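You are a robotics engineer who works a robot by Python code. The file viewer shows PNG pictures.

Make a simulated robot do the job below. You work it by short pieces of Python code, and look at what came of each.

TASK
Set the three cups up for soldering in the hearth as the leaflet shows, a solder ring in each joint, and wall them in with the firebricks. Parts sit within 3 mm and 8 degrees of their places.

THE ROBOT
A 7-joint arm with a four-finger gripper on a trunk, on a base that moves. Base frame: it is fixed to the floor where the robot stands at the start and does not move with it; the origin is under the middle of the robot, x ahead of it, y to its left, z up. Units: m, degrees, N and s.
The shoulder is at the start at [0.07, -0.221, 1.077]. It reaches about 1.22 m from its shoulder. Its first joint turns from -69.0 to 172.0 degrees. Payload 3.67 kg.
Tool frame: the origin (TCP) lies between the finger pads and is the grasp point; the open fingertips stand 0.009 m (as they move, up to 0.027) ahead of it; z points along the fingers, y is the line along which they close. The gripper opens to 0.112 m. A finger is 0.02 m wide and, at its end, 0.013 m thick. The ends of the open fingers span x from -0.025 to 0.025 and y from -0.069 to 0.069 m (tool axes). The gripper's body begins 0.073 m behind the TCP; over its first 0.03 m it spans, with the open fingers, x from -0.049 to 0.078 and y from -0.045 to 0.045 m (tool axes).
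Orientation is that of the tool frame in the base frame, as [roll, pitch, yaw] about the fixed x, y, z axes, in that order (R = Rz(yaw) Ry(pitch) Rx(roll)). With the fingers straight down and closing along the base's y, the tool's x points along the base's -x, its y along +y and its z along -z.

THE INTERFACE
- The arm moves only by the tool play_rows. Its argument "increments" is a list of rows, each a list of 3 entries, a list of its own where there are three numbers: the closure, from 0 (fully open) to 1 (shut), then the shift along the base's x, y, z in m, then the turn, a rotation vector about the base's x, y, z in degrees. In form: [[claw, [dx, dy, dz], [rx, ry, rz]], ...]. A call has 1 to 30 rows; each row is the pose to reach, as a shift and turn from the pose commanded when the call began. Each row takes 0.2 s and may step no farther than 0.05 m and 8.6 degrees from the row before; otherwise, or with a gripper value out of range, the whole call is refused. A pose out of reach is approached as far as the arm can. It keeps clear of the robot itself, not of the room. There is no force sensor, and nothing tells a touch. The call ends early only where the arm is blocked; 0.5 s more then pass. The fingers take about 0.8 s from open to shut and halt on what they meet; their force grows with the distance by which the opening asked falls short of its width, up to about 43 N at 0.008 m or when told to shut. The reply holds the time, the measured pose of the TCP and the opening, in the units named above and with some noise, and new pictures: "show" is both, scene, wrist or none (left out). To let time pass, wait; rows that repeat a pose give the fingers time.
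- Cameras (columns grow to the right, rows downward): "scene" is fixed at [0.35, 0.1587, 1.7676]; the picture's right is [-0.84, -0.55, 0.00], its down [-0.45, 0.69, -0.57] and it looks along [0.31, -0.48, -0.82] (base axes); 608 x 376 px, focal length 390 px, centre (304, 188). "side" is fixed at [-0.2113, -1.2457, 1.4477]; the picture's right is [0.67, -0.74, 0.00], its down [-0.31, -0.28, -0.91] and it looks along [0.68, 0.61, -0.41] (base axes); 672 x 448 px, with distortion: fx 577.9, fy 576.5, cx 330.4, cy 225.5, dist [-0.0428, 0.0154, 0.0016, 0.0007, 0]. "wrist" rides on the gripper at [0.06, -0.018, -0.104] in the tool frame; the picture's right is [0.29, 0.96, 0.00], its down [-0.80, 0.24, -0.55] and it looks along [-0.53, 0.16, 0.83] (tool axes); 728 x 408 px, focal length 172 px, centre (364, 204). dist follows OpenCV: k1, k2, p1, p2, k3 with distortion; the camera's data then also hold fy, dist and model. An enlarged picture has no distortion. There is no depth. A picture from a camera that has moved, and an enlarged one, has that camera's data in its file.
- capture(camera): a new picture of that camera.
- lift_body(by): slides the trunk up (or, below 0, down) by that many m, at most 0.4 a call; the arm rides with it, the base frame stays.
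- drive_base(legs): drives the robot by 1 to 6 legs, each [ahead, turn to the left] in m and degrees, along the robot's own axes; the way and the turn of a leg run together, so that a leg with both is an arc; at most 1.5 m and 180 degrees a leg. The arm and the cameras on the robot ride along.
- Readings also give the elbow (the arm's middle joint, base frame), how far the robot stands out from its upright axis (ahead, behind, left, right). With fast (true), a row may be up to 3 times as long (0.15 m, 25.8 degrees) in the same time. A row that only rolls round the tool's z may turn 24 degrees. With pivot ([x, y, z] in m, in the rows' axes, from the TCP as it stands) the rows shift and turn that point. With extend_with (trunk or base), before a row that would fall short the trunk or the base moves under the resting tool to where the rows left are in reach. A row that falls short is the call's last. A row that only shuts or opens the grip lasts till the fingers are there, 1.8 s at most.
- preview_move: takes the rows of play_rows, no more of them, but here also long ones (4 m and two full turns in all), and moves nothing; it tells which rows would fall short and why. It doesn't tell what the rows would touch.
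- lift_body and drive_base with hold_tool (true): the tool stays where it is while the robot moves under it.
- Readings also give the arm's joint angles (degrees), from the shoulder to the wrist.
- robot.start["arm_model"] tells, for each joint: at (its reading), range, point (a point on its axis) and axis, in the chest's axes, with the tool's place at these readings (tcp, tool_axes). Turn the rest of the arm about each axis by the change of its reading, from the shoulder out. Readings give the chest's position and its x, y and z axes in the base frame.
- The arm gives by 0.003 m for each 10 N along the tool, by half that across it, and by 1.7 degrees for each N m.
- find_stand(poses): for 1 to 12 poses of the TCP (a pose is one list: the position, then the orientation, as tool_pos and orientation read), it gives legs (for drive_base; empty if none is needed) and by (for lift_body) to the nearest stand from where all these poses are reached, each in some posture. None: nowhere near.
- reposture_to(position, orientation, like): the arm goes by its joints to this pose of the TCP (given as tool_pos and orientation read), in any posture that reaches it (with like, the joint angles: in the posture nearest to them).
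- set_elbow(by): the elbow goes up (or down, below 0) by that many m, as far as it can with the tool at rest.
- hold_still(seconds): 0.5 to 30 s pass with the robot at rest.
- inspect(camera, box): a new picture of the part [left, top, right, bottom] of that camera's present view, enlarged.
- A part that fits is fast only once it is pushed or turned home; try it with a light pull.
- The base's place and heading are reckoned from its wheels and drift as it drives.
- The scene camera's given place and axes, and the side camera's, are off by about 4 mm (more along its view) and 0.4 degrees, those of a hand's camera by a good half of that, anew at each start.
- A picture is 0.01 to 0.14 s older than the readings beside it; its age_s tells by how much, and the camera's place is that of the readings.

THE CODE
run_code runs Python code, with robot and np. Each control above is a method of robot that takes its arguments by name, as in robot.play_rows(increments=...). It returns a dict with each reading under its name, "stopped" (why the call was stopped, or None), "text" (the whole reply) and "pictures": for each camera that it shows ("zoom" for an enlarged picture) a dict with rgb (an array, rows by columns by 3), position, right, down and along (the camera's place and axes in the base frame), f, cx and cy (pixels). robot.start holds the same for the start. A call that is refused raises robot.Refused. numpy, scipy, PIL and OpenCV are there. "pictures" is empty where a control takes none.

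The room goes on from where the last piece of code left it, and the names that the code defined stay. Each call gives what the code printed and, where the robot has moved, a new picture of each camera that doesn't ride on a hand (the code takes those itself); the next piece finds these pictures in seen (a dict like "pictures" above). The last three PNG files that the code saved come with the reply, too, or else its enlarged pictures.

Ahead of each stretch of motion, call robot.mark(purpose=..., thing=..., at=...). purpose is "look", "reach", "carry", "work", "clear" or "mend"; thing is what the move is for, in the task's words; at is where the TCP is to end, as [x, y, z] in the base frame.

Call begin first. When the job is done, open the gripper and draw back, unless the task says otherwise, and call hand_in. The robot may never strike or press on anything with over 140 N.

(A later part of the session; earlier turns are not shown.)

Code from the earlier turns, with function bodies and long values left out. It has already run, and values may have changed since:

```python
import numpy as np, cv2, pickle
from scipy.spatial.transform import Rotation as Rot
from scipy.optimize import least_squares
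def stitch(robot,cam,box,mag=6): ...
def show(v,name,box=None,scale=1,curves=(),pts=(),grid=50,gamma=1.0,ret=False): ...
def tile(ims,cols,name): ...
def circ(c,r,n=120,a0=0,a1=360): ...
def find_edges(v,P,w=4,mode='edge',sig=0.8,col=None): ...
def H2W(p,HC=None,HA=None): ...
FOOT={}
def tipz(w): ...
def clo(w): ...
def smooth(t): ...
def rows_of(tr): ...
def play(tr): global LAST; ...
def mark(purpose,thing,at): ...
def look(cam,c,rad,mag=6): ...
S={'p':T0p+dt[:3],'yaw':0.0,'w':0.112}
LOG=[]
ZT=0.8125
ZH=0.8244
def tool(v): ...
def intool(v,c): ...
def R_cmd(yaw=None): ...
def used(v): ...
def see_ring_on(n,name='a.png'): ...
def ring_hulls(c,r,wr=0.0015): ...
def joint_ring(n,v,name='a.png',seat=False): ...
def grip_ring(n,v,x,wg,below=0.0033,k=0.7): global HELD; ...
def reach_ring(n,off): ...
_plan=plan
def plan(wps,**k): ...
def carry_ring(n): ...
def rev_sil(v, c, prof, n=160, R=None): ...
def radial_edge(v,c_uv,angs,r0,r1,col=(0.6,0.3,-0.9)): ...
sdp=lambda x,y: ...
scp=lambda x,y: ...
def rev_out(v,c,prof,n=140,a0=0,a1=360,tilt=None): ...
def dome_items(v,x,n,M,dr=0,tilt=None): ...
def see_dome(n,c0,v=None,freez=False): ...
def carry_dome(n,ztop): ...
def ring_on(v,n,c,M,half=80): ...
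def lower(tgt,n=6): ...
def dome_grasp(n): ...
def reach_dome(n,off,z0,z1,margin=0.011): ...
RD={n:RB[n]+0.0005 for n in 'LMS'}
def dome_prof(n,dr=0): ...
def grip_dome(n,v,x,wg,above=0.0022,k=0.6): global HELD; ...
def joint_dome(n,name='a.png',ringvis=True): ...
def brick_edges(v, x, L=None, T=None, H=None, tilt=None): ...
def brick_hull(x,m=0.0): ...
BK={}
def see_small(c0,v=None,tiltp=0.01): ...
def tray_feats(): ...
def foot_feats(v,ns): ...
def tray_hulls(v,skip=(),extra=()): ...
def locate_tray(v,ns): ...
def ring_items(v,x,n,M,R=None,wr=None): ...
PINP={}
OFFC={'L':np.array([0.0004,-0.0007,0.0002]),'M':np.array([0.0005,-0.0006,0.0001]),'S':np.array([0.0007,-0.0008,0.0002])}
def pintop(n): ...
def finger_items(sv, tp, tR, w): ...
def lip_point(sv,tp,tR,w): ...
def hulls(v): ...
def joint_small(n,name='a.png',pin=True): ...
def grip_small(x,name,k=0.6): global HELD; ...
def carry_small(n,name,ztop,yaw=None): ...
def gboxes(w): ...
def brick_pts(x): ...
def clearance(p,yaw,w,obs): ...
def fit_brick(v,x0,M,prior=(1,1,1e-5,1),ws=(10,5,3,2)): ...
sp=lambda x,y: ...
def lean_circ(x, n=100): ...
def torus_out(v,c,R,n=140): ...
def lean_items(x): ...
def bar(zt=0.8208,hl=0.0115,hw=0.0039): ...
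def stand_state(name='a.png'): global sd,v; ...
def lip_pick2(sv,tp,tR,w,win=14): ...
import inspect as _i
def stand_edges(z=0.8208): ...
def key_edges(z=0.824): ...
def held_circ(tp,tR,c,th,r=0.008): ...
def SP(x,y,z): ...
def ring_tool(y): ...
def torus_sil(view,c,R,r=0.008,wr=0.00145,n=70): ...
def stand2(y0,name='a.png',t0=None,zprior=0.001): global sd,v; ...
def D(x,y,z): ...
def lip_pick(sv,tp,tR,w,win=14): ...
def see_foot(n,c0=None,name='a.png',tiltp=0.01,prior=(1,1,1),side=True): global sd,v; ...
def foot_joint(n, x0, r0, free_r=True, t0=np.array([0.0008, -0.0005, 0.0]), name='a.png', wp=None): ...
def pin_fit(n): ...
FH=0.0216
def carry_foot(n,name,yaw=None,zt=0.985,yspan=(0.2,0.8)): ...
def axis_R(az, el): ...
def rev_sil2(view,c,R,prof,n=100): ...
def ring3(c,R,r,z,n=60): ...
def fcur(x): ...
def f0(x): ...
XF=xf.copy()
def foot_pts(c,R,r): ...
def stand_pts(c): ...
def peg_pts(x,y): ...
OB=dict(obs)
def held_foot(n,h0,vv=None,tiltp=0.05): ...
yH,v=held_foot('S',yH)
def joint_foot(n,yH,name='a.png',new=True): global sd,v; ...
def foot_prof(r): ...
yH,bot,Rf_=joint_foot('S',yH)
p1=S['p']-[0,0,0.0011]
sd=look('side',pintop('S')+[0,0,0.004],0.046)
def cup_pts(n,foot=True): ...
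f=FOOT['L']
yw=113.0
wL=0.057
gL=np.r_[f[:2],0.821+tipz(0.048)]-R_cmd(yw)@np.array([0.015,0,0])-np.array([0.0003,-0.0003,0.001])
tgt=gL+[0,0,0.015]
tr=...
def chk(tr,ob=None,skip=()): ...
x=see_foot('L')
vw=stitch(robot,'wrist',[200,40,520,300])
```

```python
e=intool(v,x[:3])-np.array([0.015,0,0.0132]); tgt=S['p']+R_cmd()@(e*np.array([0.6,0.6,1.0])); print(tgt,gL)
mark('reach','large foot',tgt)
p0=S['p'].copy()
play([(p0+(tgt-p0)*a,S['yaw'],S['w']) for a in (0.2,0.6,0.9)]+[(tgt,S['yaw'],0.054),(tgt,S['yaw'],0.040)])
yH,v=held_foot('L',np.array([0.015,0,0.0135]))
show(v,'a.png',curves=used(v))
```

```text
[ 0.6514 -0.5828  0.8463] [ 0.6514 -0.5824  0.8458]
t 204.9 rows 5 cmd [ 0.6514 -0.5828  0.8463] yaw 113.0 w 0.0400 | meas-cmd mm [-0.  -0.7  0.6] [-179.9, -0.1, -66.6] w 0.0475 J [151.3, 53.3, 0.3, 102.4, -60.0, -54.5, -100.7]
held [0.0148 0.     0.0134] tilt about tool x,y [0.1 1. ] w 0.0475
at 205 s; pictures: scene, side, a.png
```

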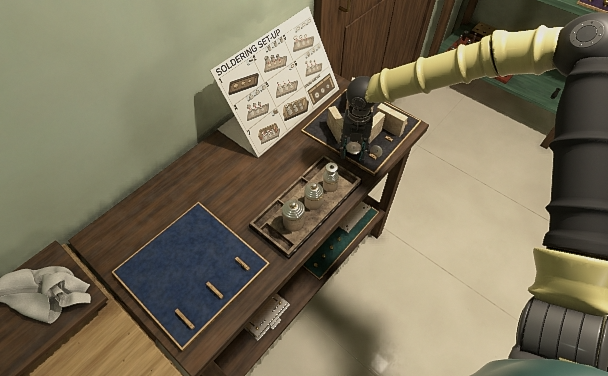

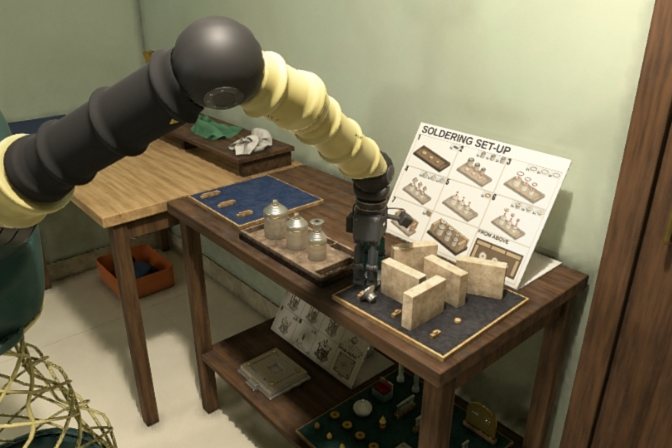

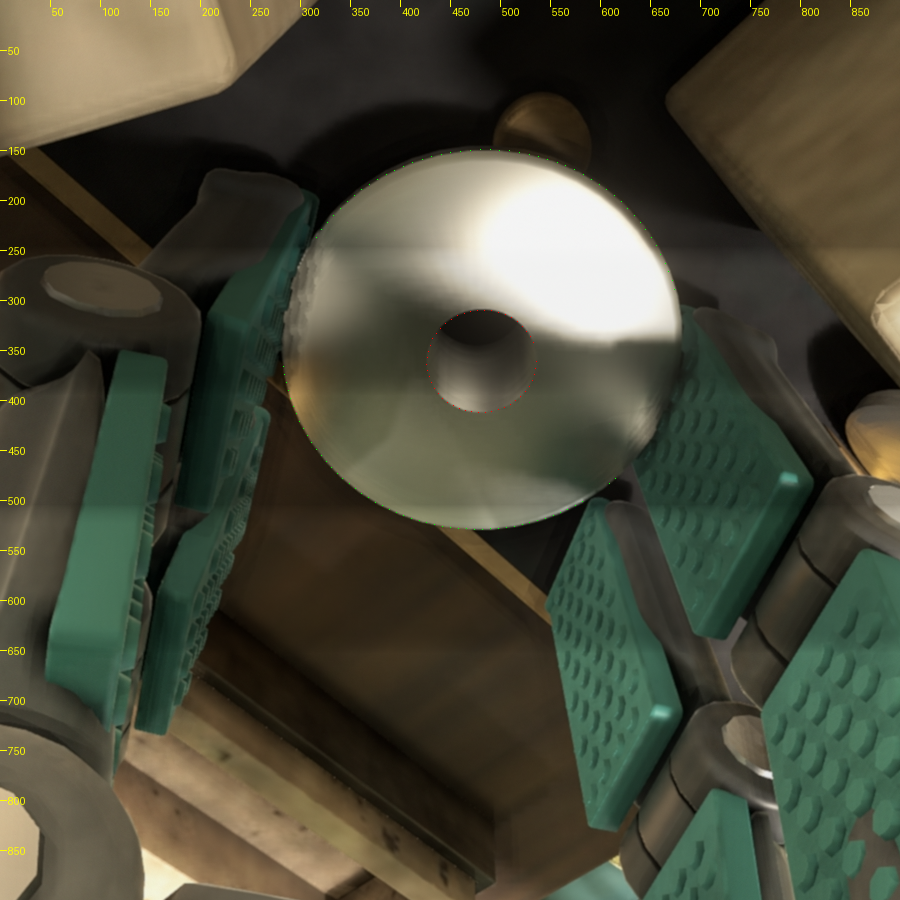

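```python
HELD=yH[:3].copy(); OFFC['L']=np.array([-0.0003,0.0002,0.0016]); OFFC['M']=np.array([-0.0003,0.0002,0.0016])
tr=carry_foot('L','large foot',yaw=50.0,zt=0.987,yspan=(0.3,0.85))
OB.pop('fL')
chk(tr)
play(tr[:2])
yH,vv=held_foot('L',yH)
assert LAST['gripper_width']>0.046 and abs(yH[2]-HELD[2])<0.002
play(tr[2:])
yH,bot,Rf_=joint_foot('L',yH)
```

```text
[ 0.6514 -0.5828  0.8497] 113.0 0.04 [('B', 8.2), ('A', 10.7)]
[ 0.6514 -0.5828  0.8589] 113.0 0.04 [('B', 8.2), ('A', 10.7)]
[ 0.6514 -0.5828  0.8738] 113.0 0.04 [('B', 8.3), ('A', 10.8)]
[ 0.6514 -0.5828  0.8945] 113.0 0.04 [('B', 10.2), ('A', 16.0)]
[ 0.6514 -0.5828  0.921 ] 113.0 0.04 [('B', 12.3), ('A', 17.4)]
[ 0.6515 -0.5819  0.9532] 113.0 0.04 [('B', 40.6), ('A', 42.2)]
[ 0.6532 -0.5608  0.9797] 113.0 0.04 [('A', 72.2), ('B', 72.9)]
[ 0.6559 -0.5271  0.9829] 109.2 0.04 [('cS', 63.2), ('A', 90.3)]
[ 0.6584 -0.4966  0.9834] 101.6 0.04 [('cS', 48.5), ('A', 108.7)]
[ 0.6604 -0.4723  0.9837] 93.8 0.04 [('cS', 41.2), ('cM', 93.7)]
[ 0.6622 -0.4506  0.9841] 85.9 0.04 [('cS', 41.6), ('cM', 74.5)]
[ 0.6639 -0.4295  0.9844] 78.1 0.04 [('cS', 41.9), ('cM', 58.0)]
[ 0.6656 -0.4079  0.9848] 70.2 0.04 [('cS', 42.2), ('cM', 48.2)]
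[ 0.6675 -0.3845  0.9851] 62.5 0.04 [('cS', 46.3), ('cM', 47.5)]
[ 0.6694 -0.3622  0.9855] 56.4 0.04 [('cM', 47.9), ('cS', 54.3)]
[ 0.671  -0.3418  0.9858] 52.4 0.04 [('cL', 44.9), ('cM', 50.1)]
[ 0.6725 -0.3233  0.9861] 50.4 0.04 [('cL', 40.7), ('cM', 49.7)]
[ 0.6739 -0.3067  0.9864] 50.0 0.04 [('cL', 40.9), ('cM', 53.6)]
[ 0.6751 -0.292   0.9866] 50.0 0.04 [('cL', 41.2), ('cM', 59.8)]
[ 0.6761 -0.2793  0.9861] 50.0 0.04 [('cL', 41.1), ('cM', 66.1)]
[ 0.6768 -0.2702  0.9807] 50.0 0.04 [('cL', 37.1), ('cM', 68.3)]
[ 0.6771 -0.2667  0.9726] 50.0 0.04 [('cL', 30.3), ('cM', 66.2)]
[ 0.6772 -0.2663  0.9656] 50.0 0.04 [('cL', 24.4), ('cM', 63.1)]
[ 0.6772 -0.2663  0.9605] 50.0 0.04 [('cL', 20.4), ('cM', 59.5)]
[ 0.6772 -0.2663  0.9573] 50.0 0.04 [('cL', 18.2), ('cM', 57.2)]
[ 0.6772 -0.2663  0.956 ] 50.0 0.04 [('cL', 17.4), ('cM', 56.4)]
t 205.6 rows 2 cmd [ 0.6514 -0.5828  0.8589] yaw 113.0 w 0.0400 | meas-cmd mm [-0.4 -0.2 -0.5] [-179.9, -0.1, -66.6] w 0.0475 J [152.7, 53.5, 0.4, 102.5, -60.0, -55.9, -100.7]
held [0.0148 0.     0.0134] tilt about tool x,y [0.1 1. ] w 0.0475
t 210.7 rows 24 cmd [ 0.6772 -0.2663  0.956 ] yaw 50.0 w 0.0400 | meas-cmd mm [ 1.5 -0.4  0.4] [179.9, -0.2, -129.9] w 0.0475 J [151.6, 18.9, 9.4, 112.3, -30.4, -45.2, -28.1]
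pin top - stem end mm [-0.87  0.23 -2.6 ] pin axis - flange [-0.88  0.24] tilt [ 0. -0.] held [0.0145 0.0001 0.0142] tool-cmd [ 0.4 -0.2  1.5] [50, 96, 51, 0, 40, 72, 46]
at 211 s; pictures: scene, side, a.png
```

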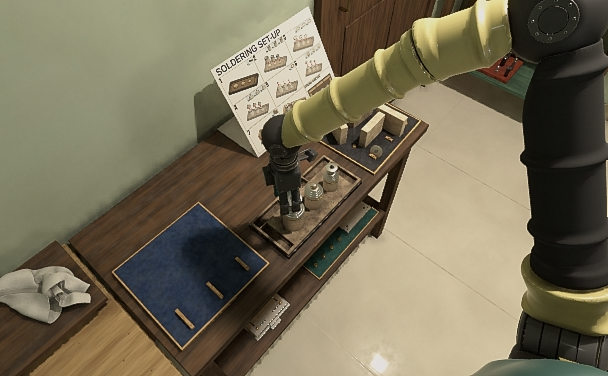

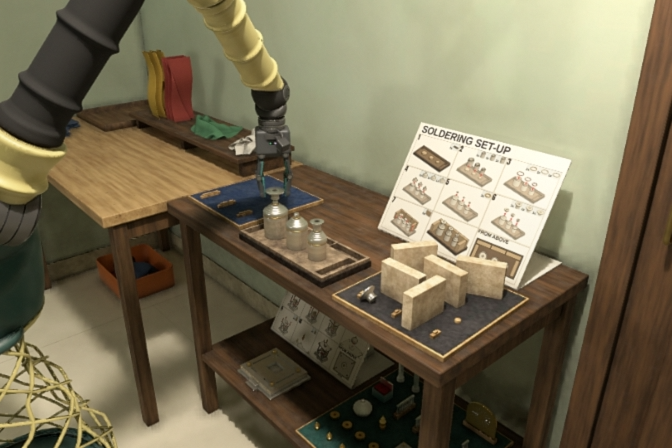

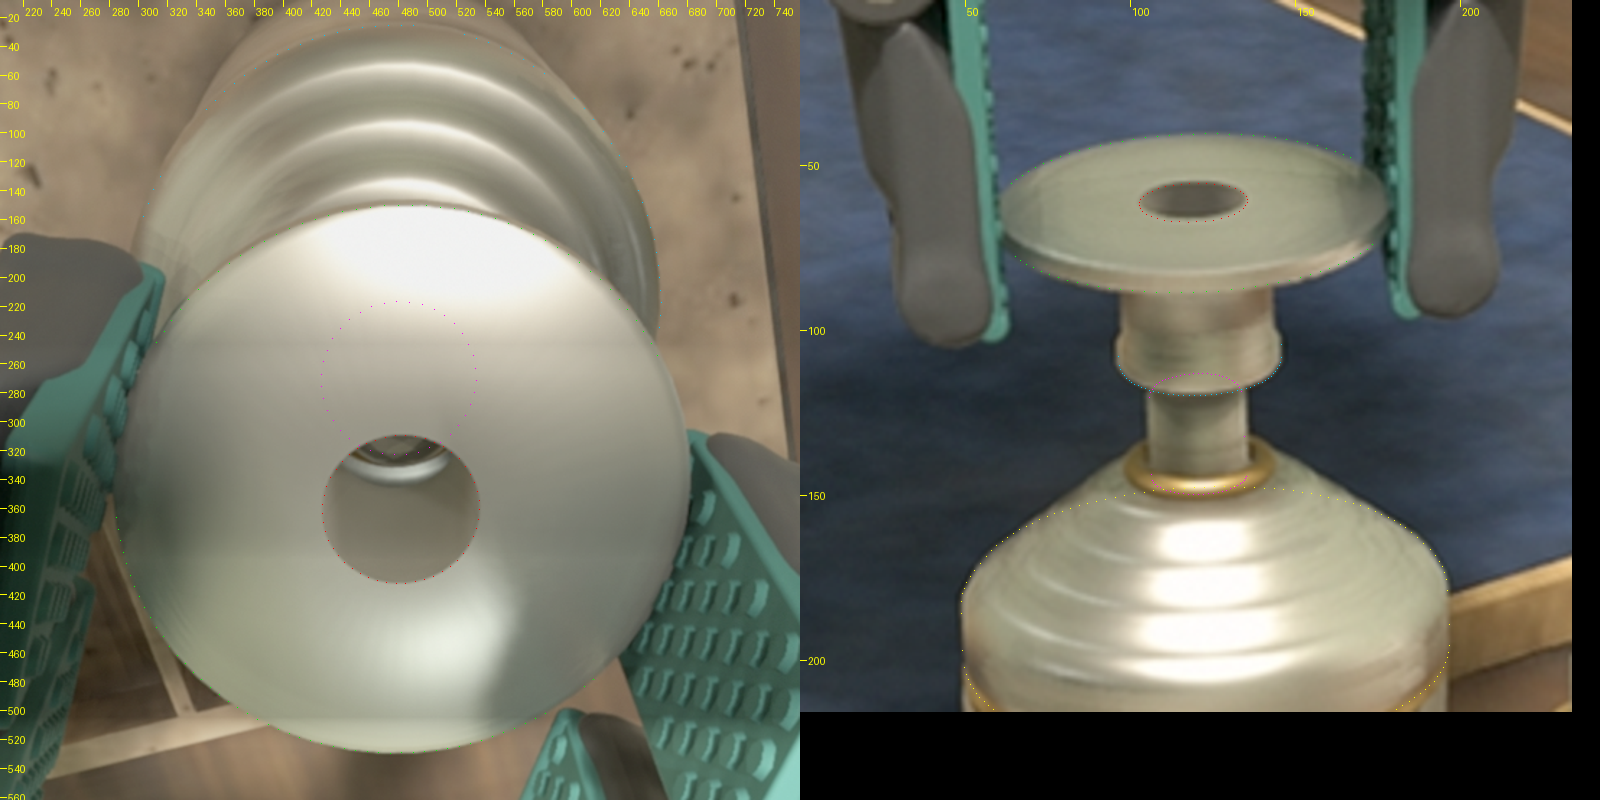

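```python
tgt=S['p']+np.array([-0.0004,0.0,-0.0102])
mark('carry','large foot',tgt)
lower(tgt,8)
yH,bot,Rf_=joint_foot('L',yH)
```

```text
t 212.7 rows 8 cmd [ 0.6768 -0.2663  0.9458] yaw 50.0 w 0.0400 | meas-cmd mm [1.9 0.7 0.6] [179.9, -0.2, -129.9] w 0.0475 J [150.9, 18.7, 9.2, 112.6, -30.7, -44.1, -28.0]
pin top - stem end mm [-0.48  0.12  7.52] pin axis - flange [-0.48  0.03] tilt [0.  0.2] held [0.0146 0.0001 0.014 ] tool-cmd [0.5 0.  1.4] [50, 99, 51, 0, 40, 73, 46]
at 213 s; pictures: scene, side, a.png
```

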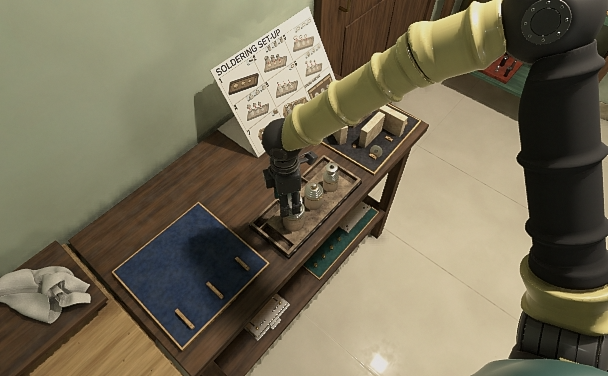

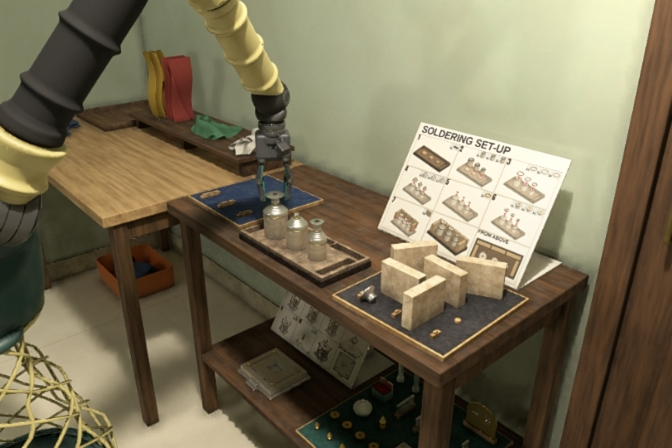

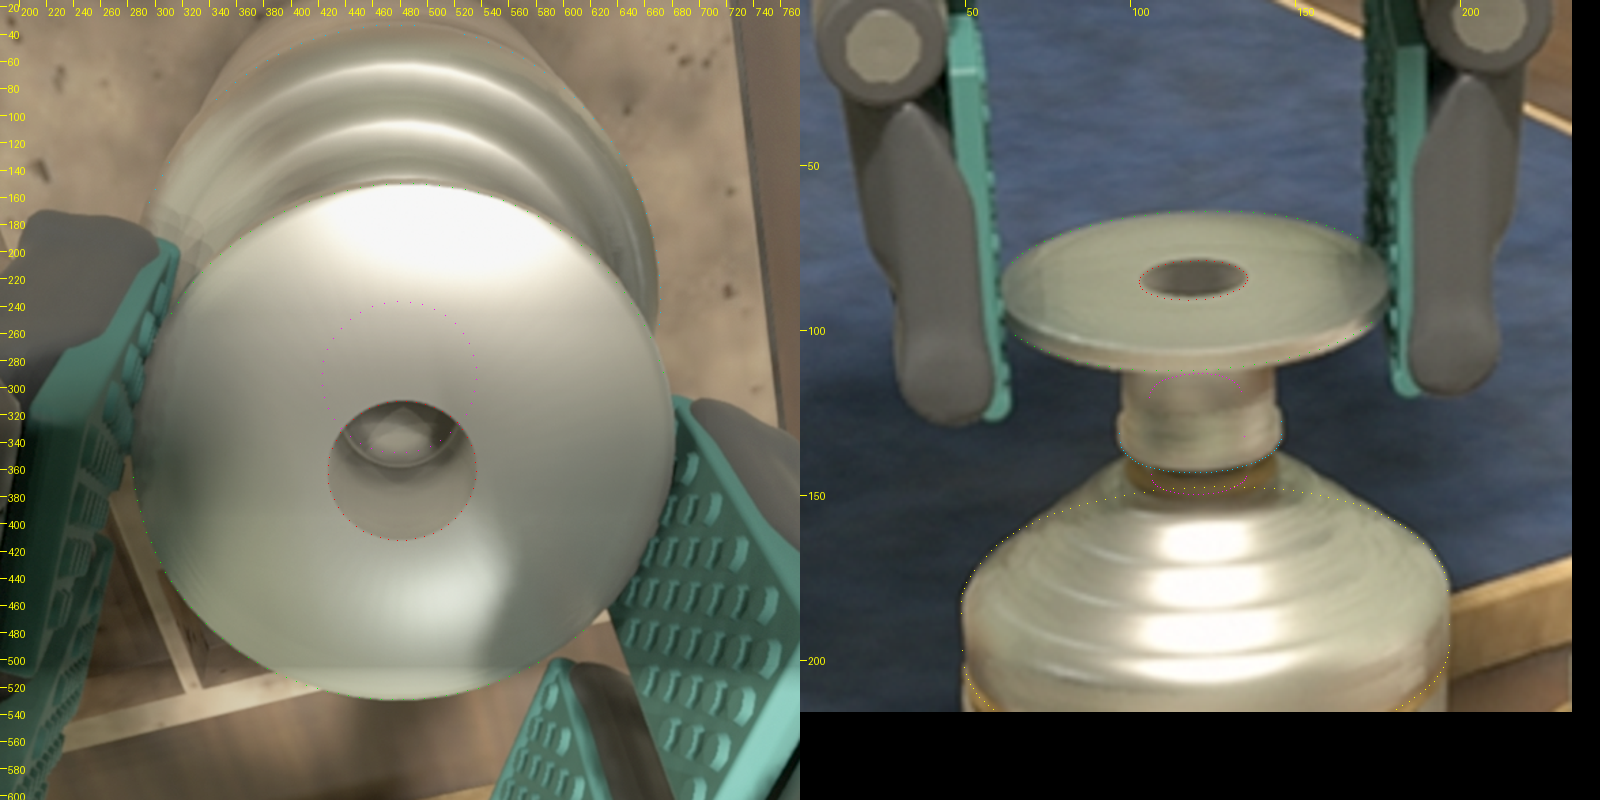

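```python
mark('clear','large foot',S['p']+[0,0,0.03])
p1=S['p']-[0,0,0.0010]
play([(p1,S['yaw'],0.040),(p1,S['yaw'],0.059)])
sd=look('side',pintop('L')+[0,0,0.004],0.046); sdG=stitch(robot,'side',[335,255,425,335]); scG=stitch(robot,'scene',[335,115,410,180])
def fcur(x):
    R=axis_R(x[3],x[4]); c=x[:3]
    return [(scG,rev_sil2(scG,c,R,foot_prof(0.020))),(scG,ring3(c,R,0.0066,0)),(sdG,rev_sil2(sdG,c,R,foot_prof(0.020))),(sdG,ring3(c,R,0.0066,-0.0216))]
xf=XF.copy()
for wn in (4,3,2):
    C_=fcur(xf); E=[find_edges(a,b,wn,'edge',sig=1.0) for a,b in C_]; OK=[e[2]>0.8 for e in E]
    def fr(x): return np.arcsinh(2*np.concatenate([((a.proj(b)-e[0])*e[1]).sum(1)[ok] for (a,b),e,ok in zip(fcur(x),E,OK)]))
    xf=least_squares(fr,xf,x_scale=[.001,.001,.001,.05,.05],loss='soft_l1').x
print(xf[:3],np.degrees(xf[3:])); C_=fcur(xf)
tile([show(sd,None,ret=True,scale=2.6),show(sdG,None,ret=True,scale=3.6,box=(110,160,280,310),curves=[C_[2][1],C_[3][1]]),show(scG,None,ret=True,scale=4,box=(180,160,320,290),curves=[C_[0][1],C_[1][1]])],3,'a.png')
print(robot.start['arm_model'])
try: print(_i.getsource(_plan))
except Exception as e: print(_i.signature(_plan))
```

```text
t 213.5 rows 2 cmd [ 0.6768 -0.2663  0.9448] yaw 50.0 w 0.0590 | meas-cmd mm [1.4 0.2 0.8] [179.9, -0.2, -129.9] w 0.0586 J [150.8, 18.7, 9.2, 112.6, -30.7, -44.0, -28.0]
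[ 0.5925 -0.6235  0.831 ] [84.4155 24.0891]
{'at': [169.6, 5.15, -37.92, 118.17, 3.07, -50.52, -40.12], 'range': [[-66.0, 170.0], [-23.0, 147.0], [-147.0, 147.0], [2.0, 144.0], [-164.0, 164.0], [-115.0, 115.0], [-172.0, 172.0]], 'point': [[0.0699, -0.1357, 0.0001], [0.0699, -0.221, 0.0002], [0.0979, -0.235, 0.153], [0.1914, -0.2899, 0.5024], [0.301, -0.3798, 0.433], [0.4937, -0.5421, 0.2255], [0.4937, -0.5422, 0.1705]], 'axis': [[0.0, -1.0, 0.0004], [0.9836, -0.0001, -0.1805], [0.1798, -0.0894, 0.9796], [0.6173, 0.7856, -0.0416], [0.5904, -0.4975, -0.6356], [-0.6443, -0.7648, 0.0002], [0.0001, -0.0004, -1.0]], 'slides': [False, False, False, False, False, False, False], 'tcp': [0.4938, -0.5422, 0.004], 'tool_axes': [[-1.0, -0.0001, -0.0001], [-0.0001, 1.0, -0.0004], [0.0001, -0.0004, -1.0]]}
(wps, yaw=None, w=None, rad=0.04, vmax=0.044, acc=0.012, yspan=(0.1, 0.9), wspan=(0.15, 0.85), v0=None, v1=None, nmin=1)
at 214 s; pictures: scene, side, a.png
```

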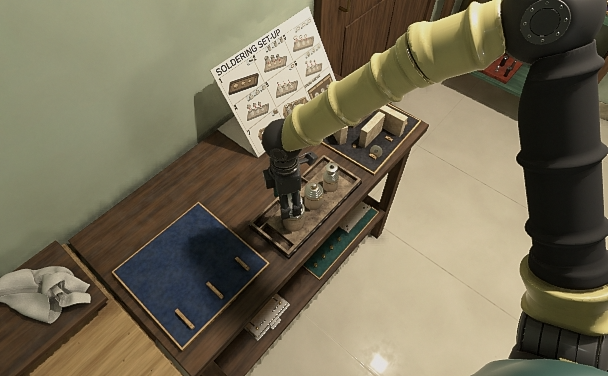

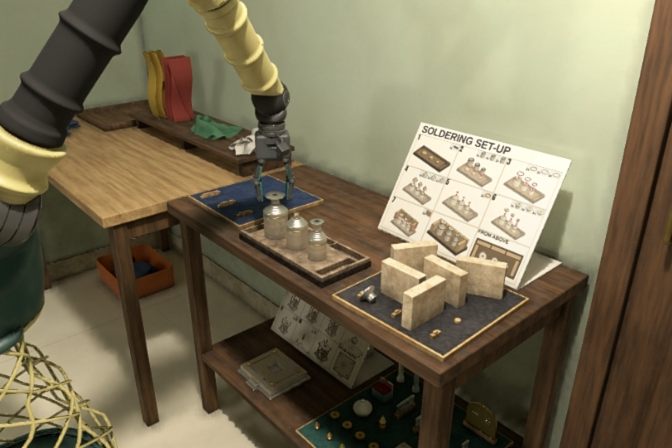

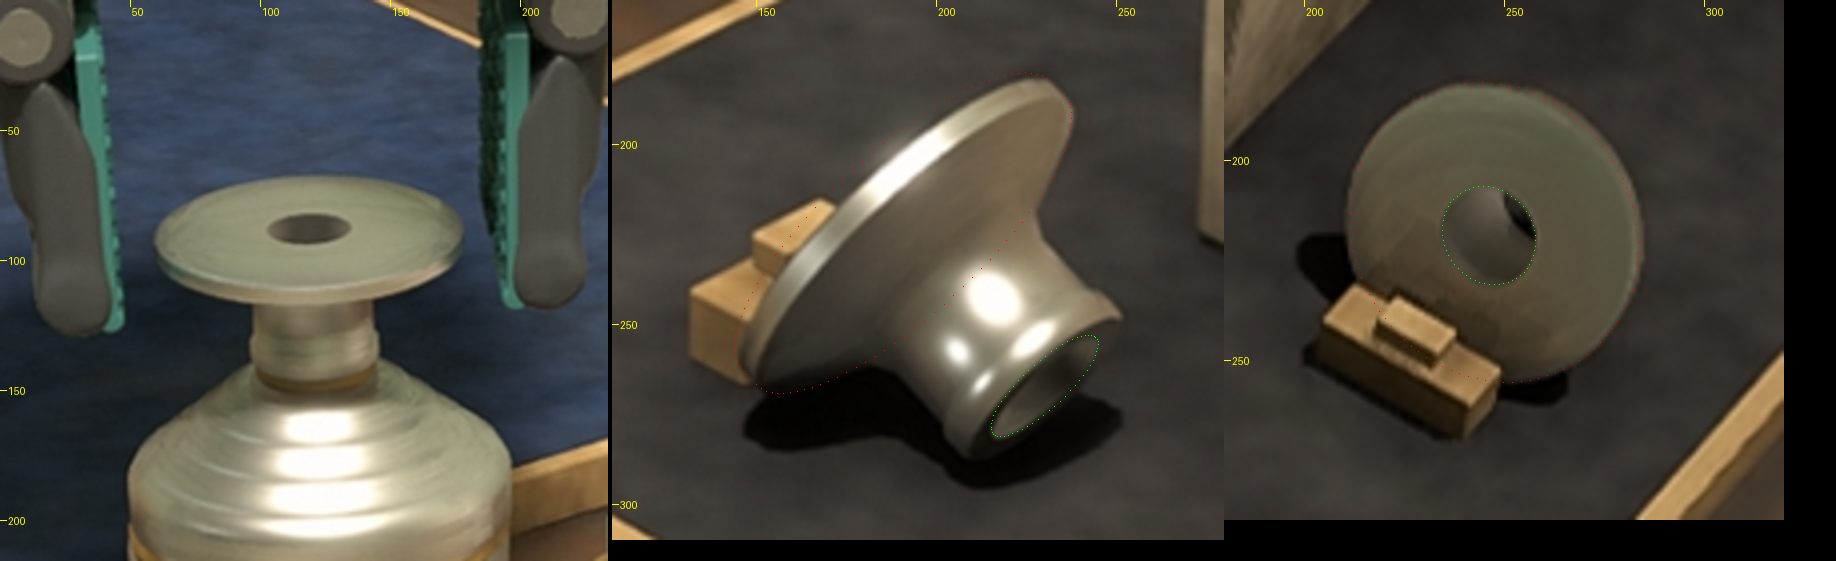

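```python
XF=xf.copy(); S['b']=0.0
R0_=np.diag([-1.,1,-1])
def R2(yaw,b): return Rot.from_euler('yz',[b,yaw],degrees=True).as_matrix()@R0_
assert np.allclose(R2(33,0),R_cmd(33))
def rows2(tr):
    Rc=R2(S['yaw'],S['b'])
    return [[clo(w),[float(a) for a in (q-S['p'])],[float(a) for a in np.degrees(Rot.from_matrix(R2(y,b)@Rc.T).as_rotvec())]] for q,y,b,w in tr]
def play2(tr):
    global LAST
    for i in range(0,len(tr),30):
        part=tr[i:i+30]; r=robot.play_rows(increments=rows2(part),show='none')
        q,y,b,w=part[-1]; S['p']=np.array(q); S['yaw']=y; S['b']=b; S['w']=w; LAST=r; LOG.append((S['p'].copy(),y,w,r))
        Rm=Rot.from_euler('xyz',r['orientation'],degrees=True).as_matrix()
        print('t %.1f rows %d cmd'%(r['time_s'],len(part)),S['p'].round(4),'yaw %.1f b %.1f w %.4f'%(y,b,w),'| meas-cmd mm',((np.array(r['tool_pos'])-S['p'])*1000).round(1),'rot err',np.degrees(Rot.from_matrix(Rm@R2(y,b).T).as_rotvec()).round(1),'w',r['gripper_width'],'J',r['joint angles'],'elbow',r['elbow'])
        if r['stopped'] or 'short' in r['text'] or 'block' in r['text']: print('!!!',r['text']); raise RuntimeError('stopped')
def clear2(p,yaw,b,w,obs):
    Bx=np.vstack([gboxes(w),[-0.052,0.052,-0.052,0.052,-0.275,-0.17]]); R=R2(yaw,b); out={}
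    for k,P_ in obs.items():
        q=(P_-p)@R; lo=Bx[None,:,0::2]-q[:,None]; hi=q[:,None]-Bx[None,:,1::2]; d=np.maximum(lo,hi)
        dist=np.where((d<0).all(-1),d.max(-1),np.linalg.norm(np.maximum(d,0),axis=-1)); out[k]=round(float(dist.min())*1000,1)
    cs=np.array([[x,y,z] for B_ in Bx for x in B_[0:2] for y in B_[2:4] for z in B_[4:6]])@R.T+p
    out['tray']=round((cs[:,2].min()-ZT)*1000,1)
    return out
def chk2(tr,skip=(),k=3):
    for q,y_,b,w_ in tr:
        cl=clear2(q,y_,b,w_,{k_:OB[k_] for k_ in OB if k_ not in skip}); ks=sorted(cl,key=cl.get)[:k]; print(q.round(4),round(y_,1),round(b,1),round(w_,4),[(k_,cl[k_]) for k_ in ks])
def with_rot(tr,yaw,b,span):
    n=len(tr); out=[]
    for i,(q,_,w) in enumerate(tr):
        a=smooth(np.clip(((i+1)/n-span[0])/(span[1]-span[0]),0,1)); out.append((q,S['yaw']+(yaw-S['yaw'])*a,S['b']+(b-S['b'])*a,w))
    return out
OB['cL']=cup_pts('L'); OB['fM']=foot_pts(XF[:3],axis_R(*XF[3:]),0.020)
hx,hy=np.meshgrid(np.linspace(-0.072,0.072,20),np.linspace(-0.165,0.165,40)); OB['hearth']=np.array([np.r_[H2W(np.array([a,b,0]))[:2],ZH] for a,b in zip(hx.ravel(),hy.ravel())]); print(H2W(np.array([0.,0,0])))
ywM=np.degrees(XF[3]); bM=50.0; RM=R2(ywM,bM); hM=np.array([-0.015,0,0.0262-0.0115])
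gM=XF[:3]-RM@hM-np.array([0.0003,0,0.001]); hov=gM-RM[:,2]*0.016; pre=gM-RM[:,2]*0.075
tr=plan([np.r_[S['p'][:2],0.99],np.array([0.615,-0.50,0.985]),pre,hov],rad=[0.018,0.05,0.03],w=0.049,wspan=(0.2,0.5),v0=0.008,v1=0.002)
tr=with_rot(tr,ywM,bM,(0.1,0.72))
chk2(tr+[(gM,ywM,bM,0.049),(gM,ywM,bM,0.040)])
print(robot.preview_move(increments=rows2(tr))['text'][:600])
```

```text
[ 0.6742 -0.358   0.8244]
[ 0.6768 -0.2663  0.9492] 50.0 0.0 0.059 [('cL', 5.4), ('cM', 51.9), ('hearth', 100.1)]
[ 0.6768 -0.2663  0.961 ] 50.0 0.0 0.059 [('cL', 7.0), ('cM', 60.1), ('hearth', 111.9)]
[ 0.6764 -0.2675  0.9802] 50.2 0.2 0.059 [('cL', 24.1), ('cM', 69.9), ('cS', 121.1)]
[ 0.6706 -0.2896  0.9895] 51.1 1.6 0.059 [('cL', 32.3), ('cM', 63.6), ('cS', 104.1)]
[ 0.6619 -0.3227  0.9888] 52.8 4.0 0.059 [('cL', 30.5), ('cM', 55.1), ('cS', 76.5)]
[ 0.6529 -0.3565  0.9881] 55.1 7.4 0.059 [('cL', 39.6), ('cM', 54.6), ('cS', 56.4)]
[ 0.6444 -0.3886  0.9874] 57.8 11.4 0.049 [('cS', 48.5), ('cM', 48.8), ('cL', 67.9)]
[ 0.6364 -0.4189  0.9867] 61.0 15.9 0.049 [('cS', 40.7), ('cM', 58.9), ('cL', 100.5)]
[ 0.6289 -0.4473  0.9861] 64.3 20.8 0.049 [('cS', 37.0), ('cM', 81.8), ('cL', 128.6)]
[ 0.6219 -0.4738  0.9833] 67.8 25.8 0.049 [('cS', 39.1), ('cM', 103.4), ('hearth', 124.9)]
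[ 0.6158 -0.497   0.9745] 71.2 30.8 0.049 [('cS', 51.1), ('hearth', 115.2), ('cM', 115.4)]
[ 0.6108 -0.5158  0.961 ] 74.5 35.6 0.049 [('cS', 59.0), ('B', 95.8), ('hearth', 101.1)]
[ 0.607  -0.5302  0.9449] 77.5 40.0 0.049 [('cS', 53.2), ('B', 76.9), ('hearth', 85.3)]
[ 0.6039 -0.5421  0.9291] 80.1 43.8 0.049 [('cS', 33.3), ('B', 59.9), ('hearth', 73.4)]
[ 0.6011 -0.553   0.9149] 82.2 46.8 0.049 [('cS', 22.8), ('B', 44.5), ('tray', np.float64(66.6))]
[ 0.5989 -0.5636  0.9028] 83.7 49.0 0.049 [('cS', 17.2), ('B', 30.3), ('tray', np.float64(54.5))]
[ 0.5973 -0.5735  0.8925] 84.4 49.9 0.049 [('cS', 13.9), ('B', 17.4), ('tray', np.float64(44.3))]
[ 0.5962 -0.5827  0.8841] 84.4 50.0 0.049 [('B', 7.7), ('cS', 13.2), ('rim', 35.9)]
[ 0.5954 -0.5907  0.8772] 84.4 50.0 0.049 [('B', 4.6), ('cS', 13.1), ('st1', 26.5)]
[ 0.5947 -0.5974  0.8716] 84.4 50.0 0.049 [('B', 4.5), ('cS', 13.1), ('fM', 19.0)]
[ 0.5942 -0.6026  0.8672] 84.4 50.0 0.049 [('B', 4.4), ('fM', 12.8), ('cS', 13.1)]
[ 0.5938 -0.6064  0.864 ] 84.4 50.0 0.049 [('B', 4.4), ('fM', 8.7), ('cS', 13.1)]
[ 0.5936 -0.6087  0.862 ] 84.4 50.0 0.049 [('B', 4.3), ('fM', 6.4), ('st1', 12.8)]
[ 0.5935 -0.6097  0.8612] 84.4 50.0 0.049 [('B', 4.3), ('fM', 5.6), ('st1', 12.4)]
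[ 0.5923 -0.6219  0.8509] 84.4 50.0 0.049 [('B', -1.0), ('tray', np.float64(2.7)), ('rim', 2.8)]
[ 0.5923 -0.6219  0.8509] 84.4 50.0 0.04 [('fM', -0.3), ('B', 2.1), ('tray', np.float64(2.3))]
every row is in reach
at 214 s; pictures: scene, side
```

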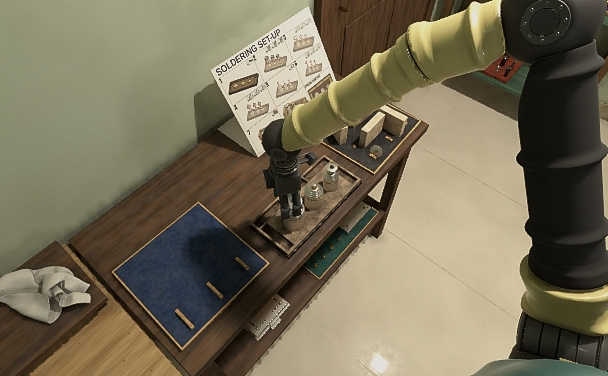

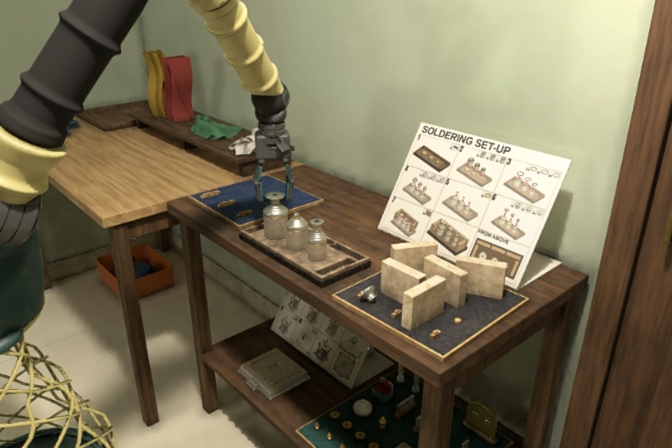

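```python
for yw in (84.4,88):
  for b in (50,53,56):
    for x0 in (-0.0125,-0.015):
        for d in (0.009,0.0105):
            RM=R2(yw,b); g=XF[:3]-RM@np.array([x0,0,0.0262-d])
            cl=clear2(g,yw,b,0.046,{k:OB[k] for k in ('B','cS','st1','hearth','cM')}); print(yw,b,x0,d,{k:float(c) for k,c in cl.items()})
sdA=stitch(robot,'side',[235,75,315,205]); show(sdA,'a.png',scale=1.3,curves=[circ(S['p']+[0,0,z],r,60) for z,r in ((0.13,0.04),(0.16,0.04),(0.19,0.04),(0.2215,0.045))])
```

```text
84.4 50 -0.0125 0.009 {'B': 0.9, 'cS': 8.4, 'st1': 10.3, 'hearth': 39.5, 'cM': 66.9, 'tray': 3.2}
84.4 50 -0.0125 0.0105 {'B': 0.8, 'cS': 8.4, 'st1': 10.3, 'hearth': 39.1, 'cM': 66.9, 'tray': 2.3}
84.4 50 -0.015 0.009 {'B': 0.5, 'cS': 10.9, 'st1': 11.0, 'hearth': 41.9, 'cM': 69.4, 'tray': 5.2}
84.4 50 -0.015 0.0105 {'B': -1.0, 'cS': 10.9, 'st1': 11.0, 'hearth': 41.5, 'cM': 69.4, 'tray': 4.2}
84.4 53 -0.0125 0.009 {'B': 3.6, 'cS': -1.6, 'st1': 10.3, 'hearth': 34.4, 'cM': 53.6, 'tray': 3.2}
84.4 53 -0.0125 0.0105 {'B': 2.7, 'cS': -1.6, 'st1': 10.3, 'hearth': 34.1, 'cM': 53.6, 'tray': 2.3}
84.4 53 -0.015 0.009 {'B': 2.7, 'cS': 0.9, 'st1': 10.9, 'hearth': 36.9, 'cM': 56.1, 'tray': 5.2}
84.4 53 -0.015 0.0105 {'B': 1.2, 'cS': 0.9, 'st1': 10.9, 'hearth': 36.6, 'cM': 56.1, 'tray': 4.3}
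84.4 56 -0.0125 0.009 {'B': 5.4, 'cS': -9.5, 'st1': 10.3, 'hearth': 29.4, 'cM': 40.0, 'tray': 3.2}
84.4 56 -0.0125 0.0105 {'B': 5.2, 'cS': -10.0, 'st1': 10.3, 'hearth': 29.2, 'cM': 40.0, 'tray': 2.3}
84.4 56 -0.015 0.009 {'B': 5.1, 'cS': -8.0, 'st1': 10.9, 'hearth': 31.9, 'cM': 42.5, 'tray': 5.3}
84.4 56 -0.015 0.0105 {'B': 3.7, 'cS': -8.6, 'st1': 10.9, 'hearth': 31.7, 'cM': 42.5, 'tray': 4.4}
88 50 -0.0125 0.009 {'B': 3.5, 'cS': 6.7, 'st1': 9.7, 'hearth': 38.7, 'cM': 65.1, 'tray': 3.2}
88 50 -0.0125 0.0105 {'B': 2.7, 'cS': 6.7, 'st1': 9.7, 'hearth': 38.1, 'cM': 65.1, 'tray': 2.3}
88 50 -0.015 0.009 {'B': 2.6, 'cS': 9.2, 'st1': 10.2, 'hearth': 41.0, 'cM': 67.6, 'tray': 5.2}
88 50 -0.015 0.0105 {'B': 1.1, 'cS': 9.2, 'st1': 10.2, 'hearth': 40.5, 'cM': 67.6, 'tray': 4.2}
88 53 -0.0125 0.009 {'B': 3.8, 'cS': -2.9, 'st1': 9.7, 'hearth': 33.6, 'cM': 51.9, 'tray': 3.2}
88 53 -0.0125 0.0105 {'B': 3.7, 'cS': -3.1, 'st1': 9.7, 'hearth': 33.1, 'cM': 51.9, 'tray': 2.3}
88 53 -0.015 0.009 {'B': 3.6, 'cS': -0.6, 'st1': 10.2, 'hearth': 36.0, 'cM': 54.4, 'tray': 5.2}
88 53 -0.015 0.0105 {'B': 3.5, 'cS': -0.6, 'st1': 10.2, 'hearth': 35.6, 'cM': 54.4, 'tray': 4.3}
88 56 -0.0125 0.009 {'B': 3.8, 'cS': -9.2, 'st1': 9.7, 'hearth': 28.5, 'cM': 38.5, 'tray': 3.2}
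88 56 -0.0125 0.0105 {'B': 3.8, 'cS': -9.9, 'st1': 9.7, 'hearth': 28.2, 'cM': 38.5, 'tray': 2.3}
88 56 -0.015 0.009 {'B': 3.7, 'cS': -7.9, 'st1': 10.2, 'hearth': 30.9, 'cM': 41.0, 'tray': 5.3}
88 56 -0.015 0.0105 {'B': 3.6, 'cS': -8.3, 'st1': 10.2, 'hearth': 30.7, 'cM': 41.0, 'tray': 4.4}
at 214 s; pictures: a.png
```

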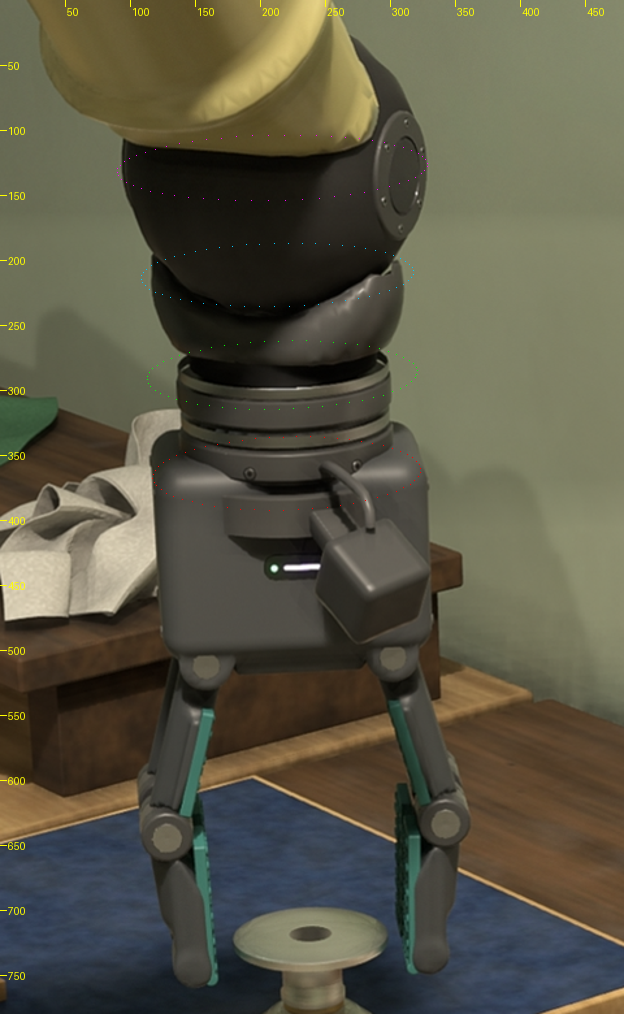

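```python
def hand_dist(q,w):
    tz=tipz(w); kz=tz-0.048; ax=np.abs(q[:,0]); ay=np.abs(q[:,1]); z=q[:,2]
    def boxd(lo,hi,P):
        d=np.maximum(np.array(lo)-P,P-np.array(hi)); return np.where((d<0).all(-1),d.max(-1),np.linalg.norm(np.maximum(d,0),axis=-1))
    def ext(d2,lo,hi,t):
        d1=np.maximum(lo-t,t-hi); return np.where((d2<0)&(d1<0),np.maximum(d1,d2),np.hypot(np.maximum(d1,0),np.maximum(d2,0)))
    A=np.stack([ax,ay,z],1)
    D_=[boxd((0.005,w/2,kz),(0.025,w/2+0.0145,tz),A), ext(np.hypot(ay-(w/2+0.011),z-kz)-0.0086,0.003,0.027,ax)]
    a=np.array([w/2+0.011,kz]); b=np.array([0.028,-0.079]); P2=A[:,1:]; t=np.clip((P2-a)@(b-a)/((b-a)@(b-a)),0,1)
    D_.append(ext(np.linalg.norm(P2-(a+t[:,None]*(b-a)),axis=1)-0.009,0.004,0.026,ax))
    D_.append(boxd((-0.049,-0.045,-0.138),(0.05,0.045,-0.073),q)); D_.append(boxd((0.04,-0.04,-0.135),(0.10,0.005,-0.085),q))
    rr=np.hypot(q[:,0],q[:,1]); D_.append(ext(rr-0.032,-0.17,-0.13,z)); D_.append(ext(rr-0.039,-0.2,-0.165,z)); D_.append(np.linalg.norm(q-[0,0,-0.2215],axis=1)-0.05)
    return np.min(D_,0)
def clear2(p,yaw,b,w,obs):
    R=R2(yaw,b); out={k:round(float(hand_dist((P_-p)@R,w).min())*1000,1) for k,P_ in obs.items()}
    cs=np.array([[x,y,tipz(w)] for x in (-0.025,0.025) for y in (-w/2-0.013,w/2+0.013)])@R.T+p
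    out['tray']=round(float(cs[:,2].min()-ZT)*1000,1); return out
for yw in (84.4,87):
  for b in (50,53,56):
    for x0 in (-0.0135,):
        for d in (0.009,0.0105):
            RM=R2(yw,b); g=XF[:3]-RM@np.array([x0,0,0.0262-d])
            cl=clear2(g,yw,b,0.046,{k:OB[k] for k in ('B','cS','st1','hearth','cM')}); print(yw,b,x0,d,cl)
```

```text
84.4 50 -0.0135 0.009 {'B': 1.4, 'cS': 29.3, 'st1': 10.5, 'hearth': 40.5, 'cM': 76.2, 'tray': 4.0}
84.4 50 -0.0135 0.0105 {'B': 0.7, 'cS': 29.3, 'st1': 10.5, 'hearth': 40.0, 'cM': 76.3, 'tray': 3.0}
84.4 53 -0.0135 0.009 {'B': 3.4, 'cS': 20.1, 'st1': 10.5, 'hearth': 35.4, 'cM': 64.3, 'tray': 4.0}
84.4 53 -0.0135 0.0105 {'B': 2.5, 'cS': 20.1, 'st1': 10.5, 'hearth': 35.1, 'cM': 64.5, 'tray': 3.1}
84.4 56 -0.0135 0.009 {'B': 3.9, 'cS': 10.9, 'st1': 10.5, 'hearth': 30.4, 'cM': 52.6, 'tray': 4.0}
84.4 56 -0.0135 0.0105 {'B': 3.9, 'cS': 10.9, 'st1': 10.5, 'hearth': 30.2, 'cM': 52.9, 'tray': 3.2}
87 50 -0.0135 0.009 {'B': 2.7, 'cS': 32.0, 'st1': 10.0, 'hearth': 39.9, 'cM': 78.7, 'tray': 4.0}
87 50 -0.0135 0.0105 {'B': 1.8, 'cS': 32.0, 'st1': 10.0, 'hearth': 39.4, 'cM': 78.9, 'tray': 3.0}
87 53 -0.0135 0.009 {'B': 2.7, 'cS': 23.3, 'st1': 10.0, 'hearth': 34.8, 'cM': 67.2, 'tray': 4.0}
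87 53 -0.0135 0.0105 {'B': 2.7, 'cS': 23.3, 'st1': 10.0, 'hearth': 34.4, 'cM': 67.4, 'tray': 3.1}
87 56 -0.0135 0.009 {'B': 2.7, 'cS': 14.7, 'st1': 10.0, 'hearth': 29.8, 'cM': 56.0, 'tray': 4.0}
87 56 -0.0135 0.0105 {'B': 2.7, 'cS': 14.7, 'st1': 10.0, 'hearth': 29.5, 'cM': 56.3, 'tray': 3.2}
at 214 s; pictures: none, as the robot has not moved
```

```python
ywM=84.4; bM=53.0; RM=R2(ywM,bM); hM=np.array([-0.0135,0,0.0262-0.0098])
gM=XF[:3]-RM@hM-np.array([0.0003+0.001,0,0.001]); hov=gM-RM[:,2]*0.016; pre=gM-RM[:,2]*0.07+[-0.002,0,0.004]
tr=plan([np.r_[S['p'][:2],0.99],np.array([0.605,-0.51,0.985]),pre,hov],rad=[0.018,0.05,0.03],w=0.047,wspan=(0.2,0.5),v0=0.008,v1=0.002)
tr=with_rot(tr,ywM,bM,(0.1,0.74))
chk2(tr)
t_=robot.preview_move(increments=rows2(tr))['text']; print(t_[:300]); assert 'every row is in reach' in t_
assert min(min(clear2(q,y_,b,w_,OB).values()) for q,y_,b,w_ in tr)>3.5
mark('mend','medium foot',gM)
play2(tr)
v=stitch(robot,'wrist',[250,70,480,290]); sd=look('side',XF[:3]+[0,0,0.02],0.07)
tile([show(v,None,ret=True,scale=0.7,curves=[rev_sil2(v,XF[:3],axis_R(*XF[3:]),foot_prof(0.02))]+[e for _,e in brick_edges(v,BK['B'])]),show(sd,None,ret=True,scale=2)],2,'a.png')
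```

```text
[ 0.6768 -0.2663  0.9492] 50.0 0.0 0.059 [('cL', 5.4), ('cM', 51.8), ('hearth', 100.1)]
[ 0.6768 -0.2663  0.9611] 50.0 0.0 0.059 [('cL', 7.0), ('cM', 60.1), ('hearth', 112.0)]
[ 0.6764 -0.2675  0.9804] 50.2 0.2 0.059 [('cL', 24.3), ('cM', 69.9), ('cS', 120.6)]
[ 0.6698 -0.2897  0.9895] 51.0 1.6 0.059 [('cL', 32.3), ('cM', 63.3), ('cS', 103.4)]
[ 0.6602 -0.3227  0.9888] 52.6 4.0 0.059 [('cL', 30.5), ('cM', 54.9), ('cS', 75.7)]
[ 0.6502 -0.3565  0.9881] 54.8 7.4 0.059 [('cL', 40.6), ('cM', 53.8), ('cS', 55.7)]
[ 0.6408 -0.3884  0.9875] 57.4 11.4 0.0516 [('cS', 48.5), ('cM', 50.9), ('cL', 69.4)]
[ 0.6319 -0.4186  0.9869] 60.4 16.0 0.047 [('cS', 39.9), ('cM', 60.7), ('cL', 101.9)]
[ 0.6236 -0.447   0.9863] 63.6 20.9 0.047 [('cS', 36.9), ('cM', 84.0), ('hearth', 128.7)]
[ 0.6158 -0.4735  0.9851] 66.9 26.1 0.047 [('cS', 40.5), ('cM', 106.5), ('hearth', 126.4)]
[ 0.6092 -0.4974  0.9783] 70.3 31.2 0.047 [('cS', 54.4), ('B', 117.9), ('hearth', 118.8)]
[ 0.6043 -0.5168  0.9654] 73.5 36.2 0.047 [('cS', 63.4), ('B', 97.9), ('hearth', 105.4)]
[ 0.6011 -0.5312  0.9491] 76.5 40.9 0.047 [('cS', 56.1), ('B', 79.1), ('hearth', 89.6)]
[ 0.5991 -0.5417  0.9321] 79.2 45.0 0.047 [('cS', 34.5), ('B', 62.3), ('hearth', 76.4)]
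[ 0.5973 -0.5511  0.9166] 81.5 48.5 0.047 [('cS', 21.2), ('B', 47.3), ('tray', 68.2)]
[ 0.596  -0.5606  0.9034] 83.1 51.1 0.047 [('cS', 12.6), ('B', 33.7), ('rim', 55.2)]
[ 0.595  -0.57    0.8924] 84.2 52.6 0.047 [('cS', 6.6), ('B', 21.4), ('tray', 44.3)]
[ 0.5943 -0.5788  0.8835] 84.4 53.0 0.047 [('cS', 4.0), ('B', 11.6), ('rim', 35.5)]
[ 0.5939 -0.5868  0.8764] 84.4 53.0 0.047 [('cS', 3.2), ('B', 6.5), ('st1', 25.8)]
[ 0.5935 -0.5935  0.8708] 84.4 53.0 0.047 [('B', 5.6), ('cS', 6.4), ('st1', 18.3)]
[ 0.5933 -0.5987  0.8663] 84.4 53.0 0.047 [('B', 5.3), ('cS', 12.3), ('st1', 13.6)]
[ 0.5931 -0.6025  0.8631] 84.4 53.0 0.047 [('B', 5.1), ('fM', 9.1), ('st1', 11.6)]
[ 0.5929 -0.6049  0.861 ] 84.4 53.0 0.047 [('B', 4.9), ('fM', 6.5), ('st1', 10.5)]
[ 0.5929 -0.6058  0.8602] 84.4 53.0 0.047 [('B', 4.9), ('fM', 5.4), ('st1', 10.3)]
every row is in reach
Traceback (most recent call last):
  File "code128", line 7, in <module>
    assert min(min(clear2(q,y_,b,w_,OB).values()) for q,y_,b,w_ in tr)>3.5
           ^^^^^^^^^^^^^^^^^^^^^^^^^^^^^^^^^^^^^^^^^^^^^^^^^^^^^^^^^^^^^^^
AssertionError
at 214 s; pictures: scene, side
```

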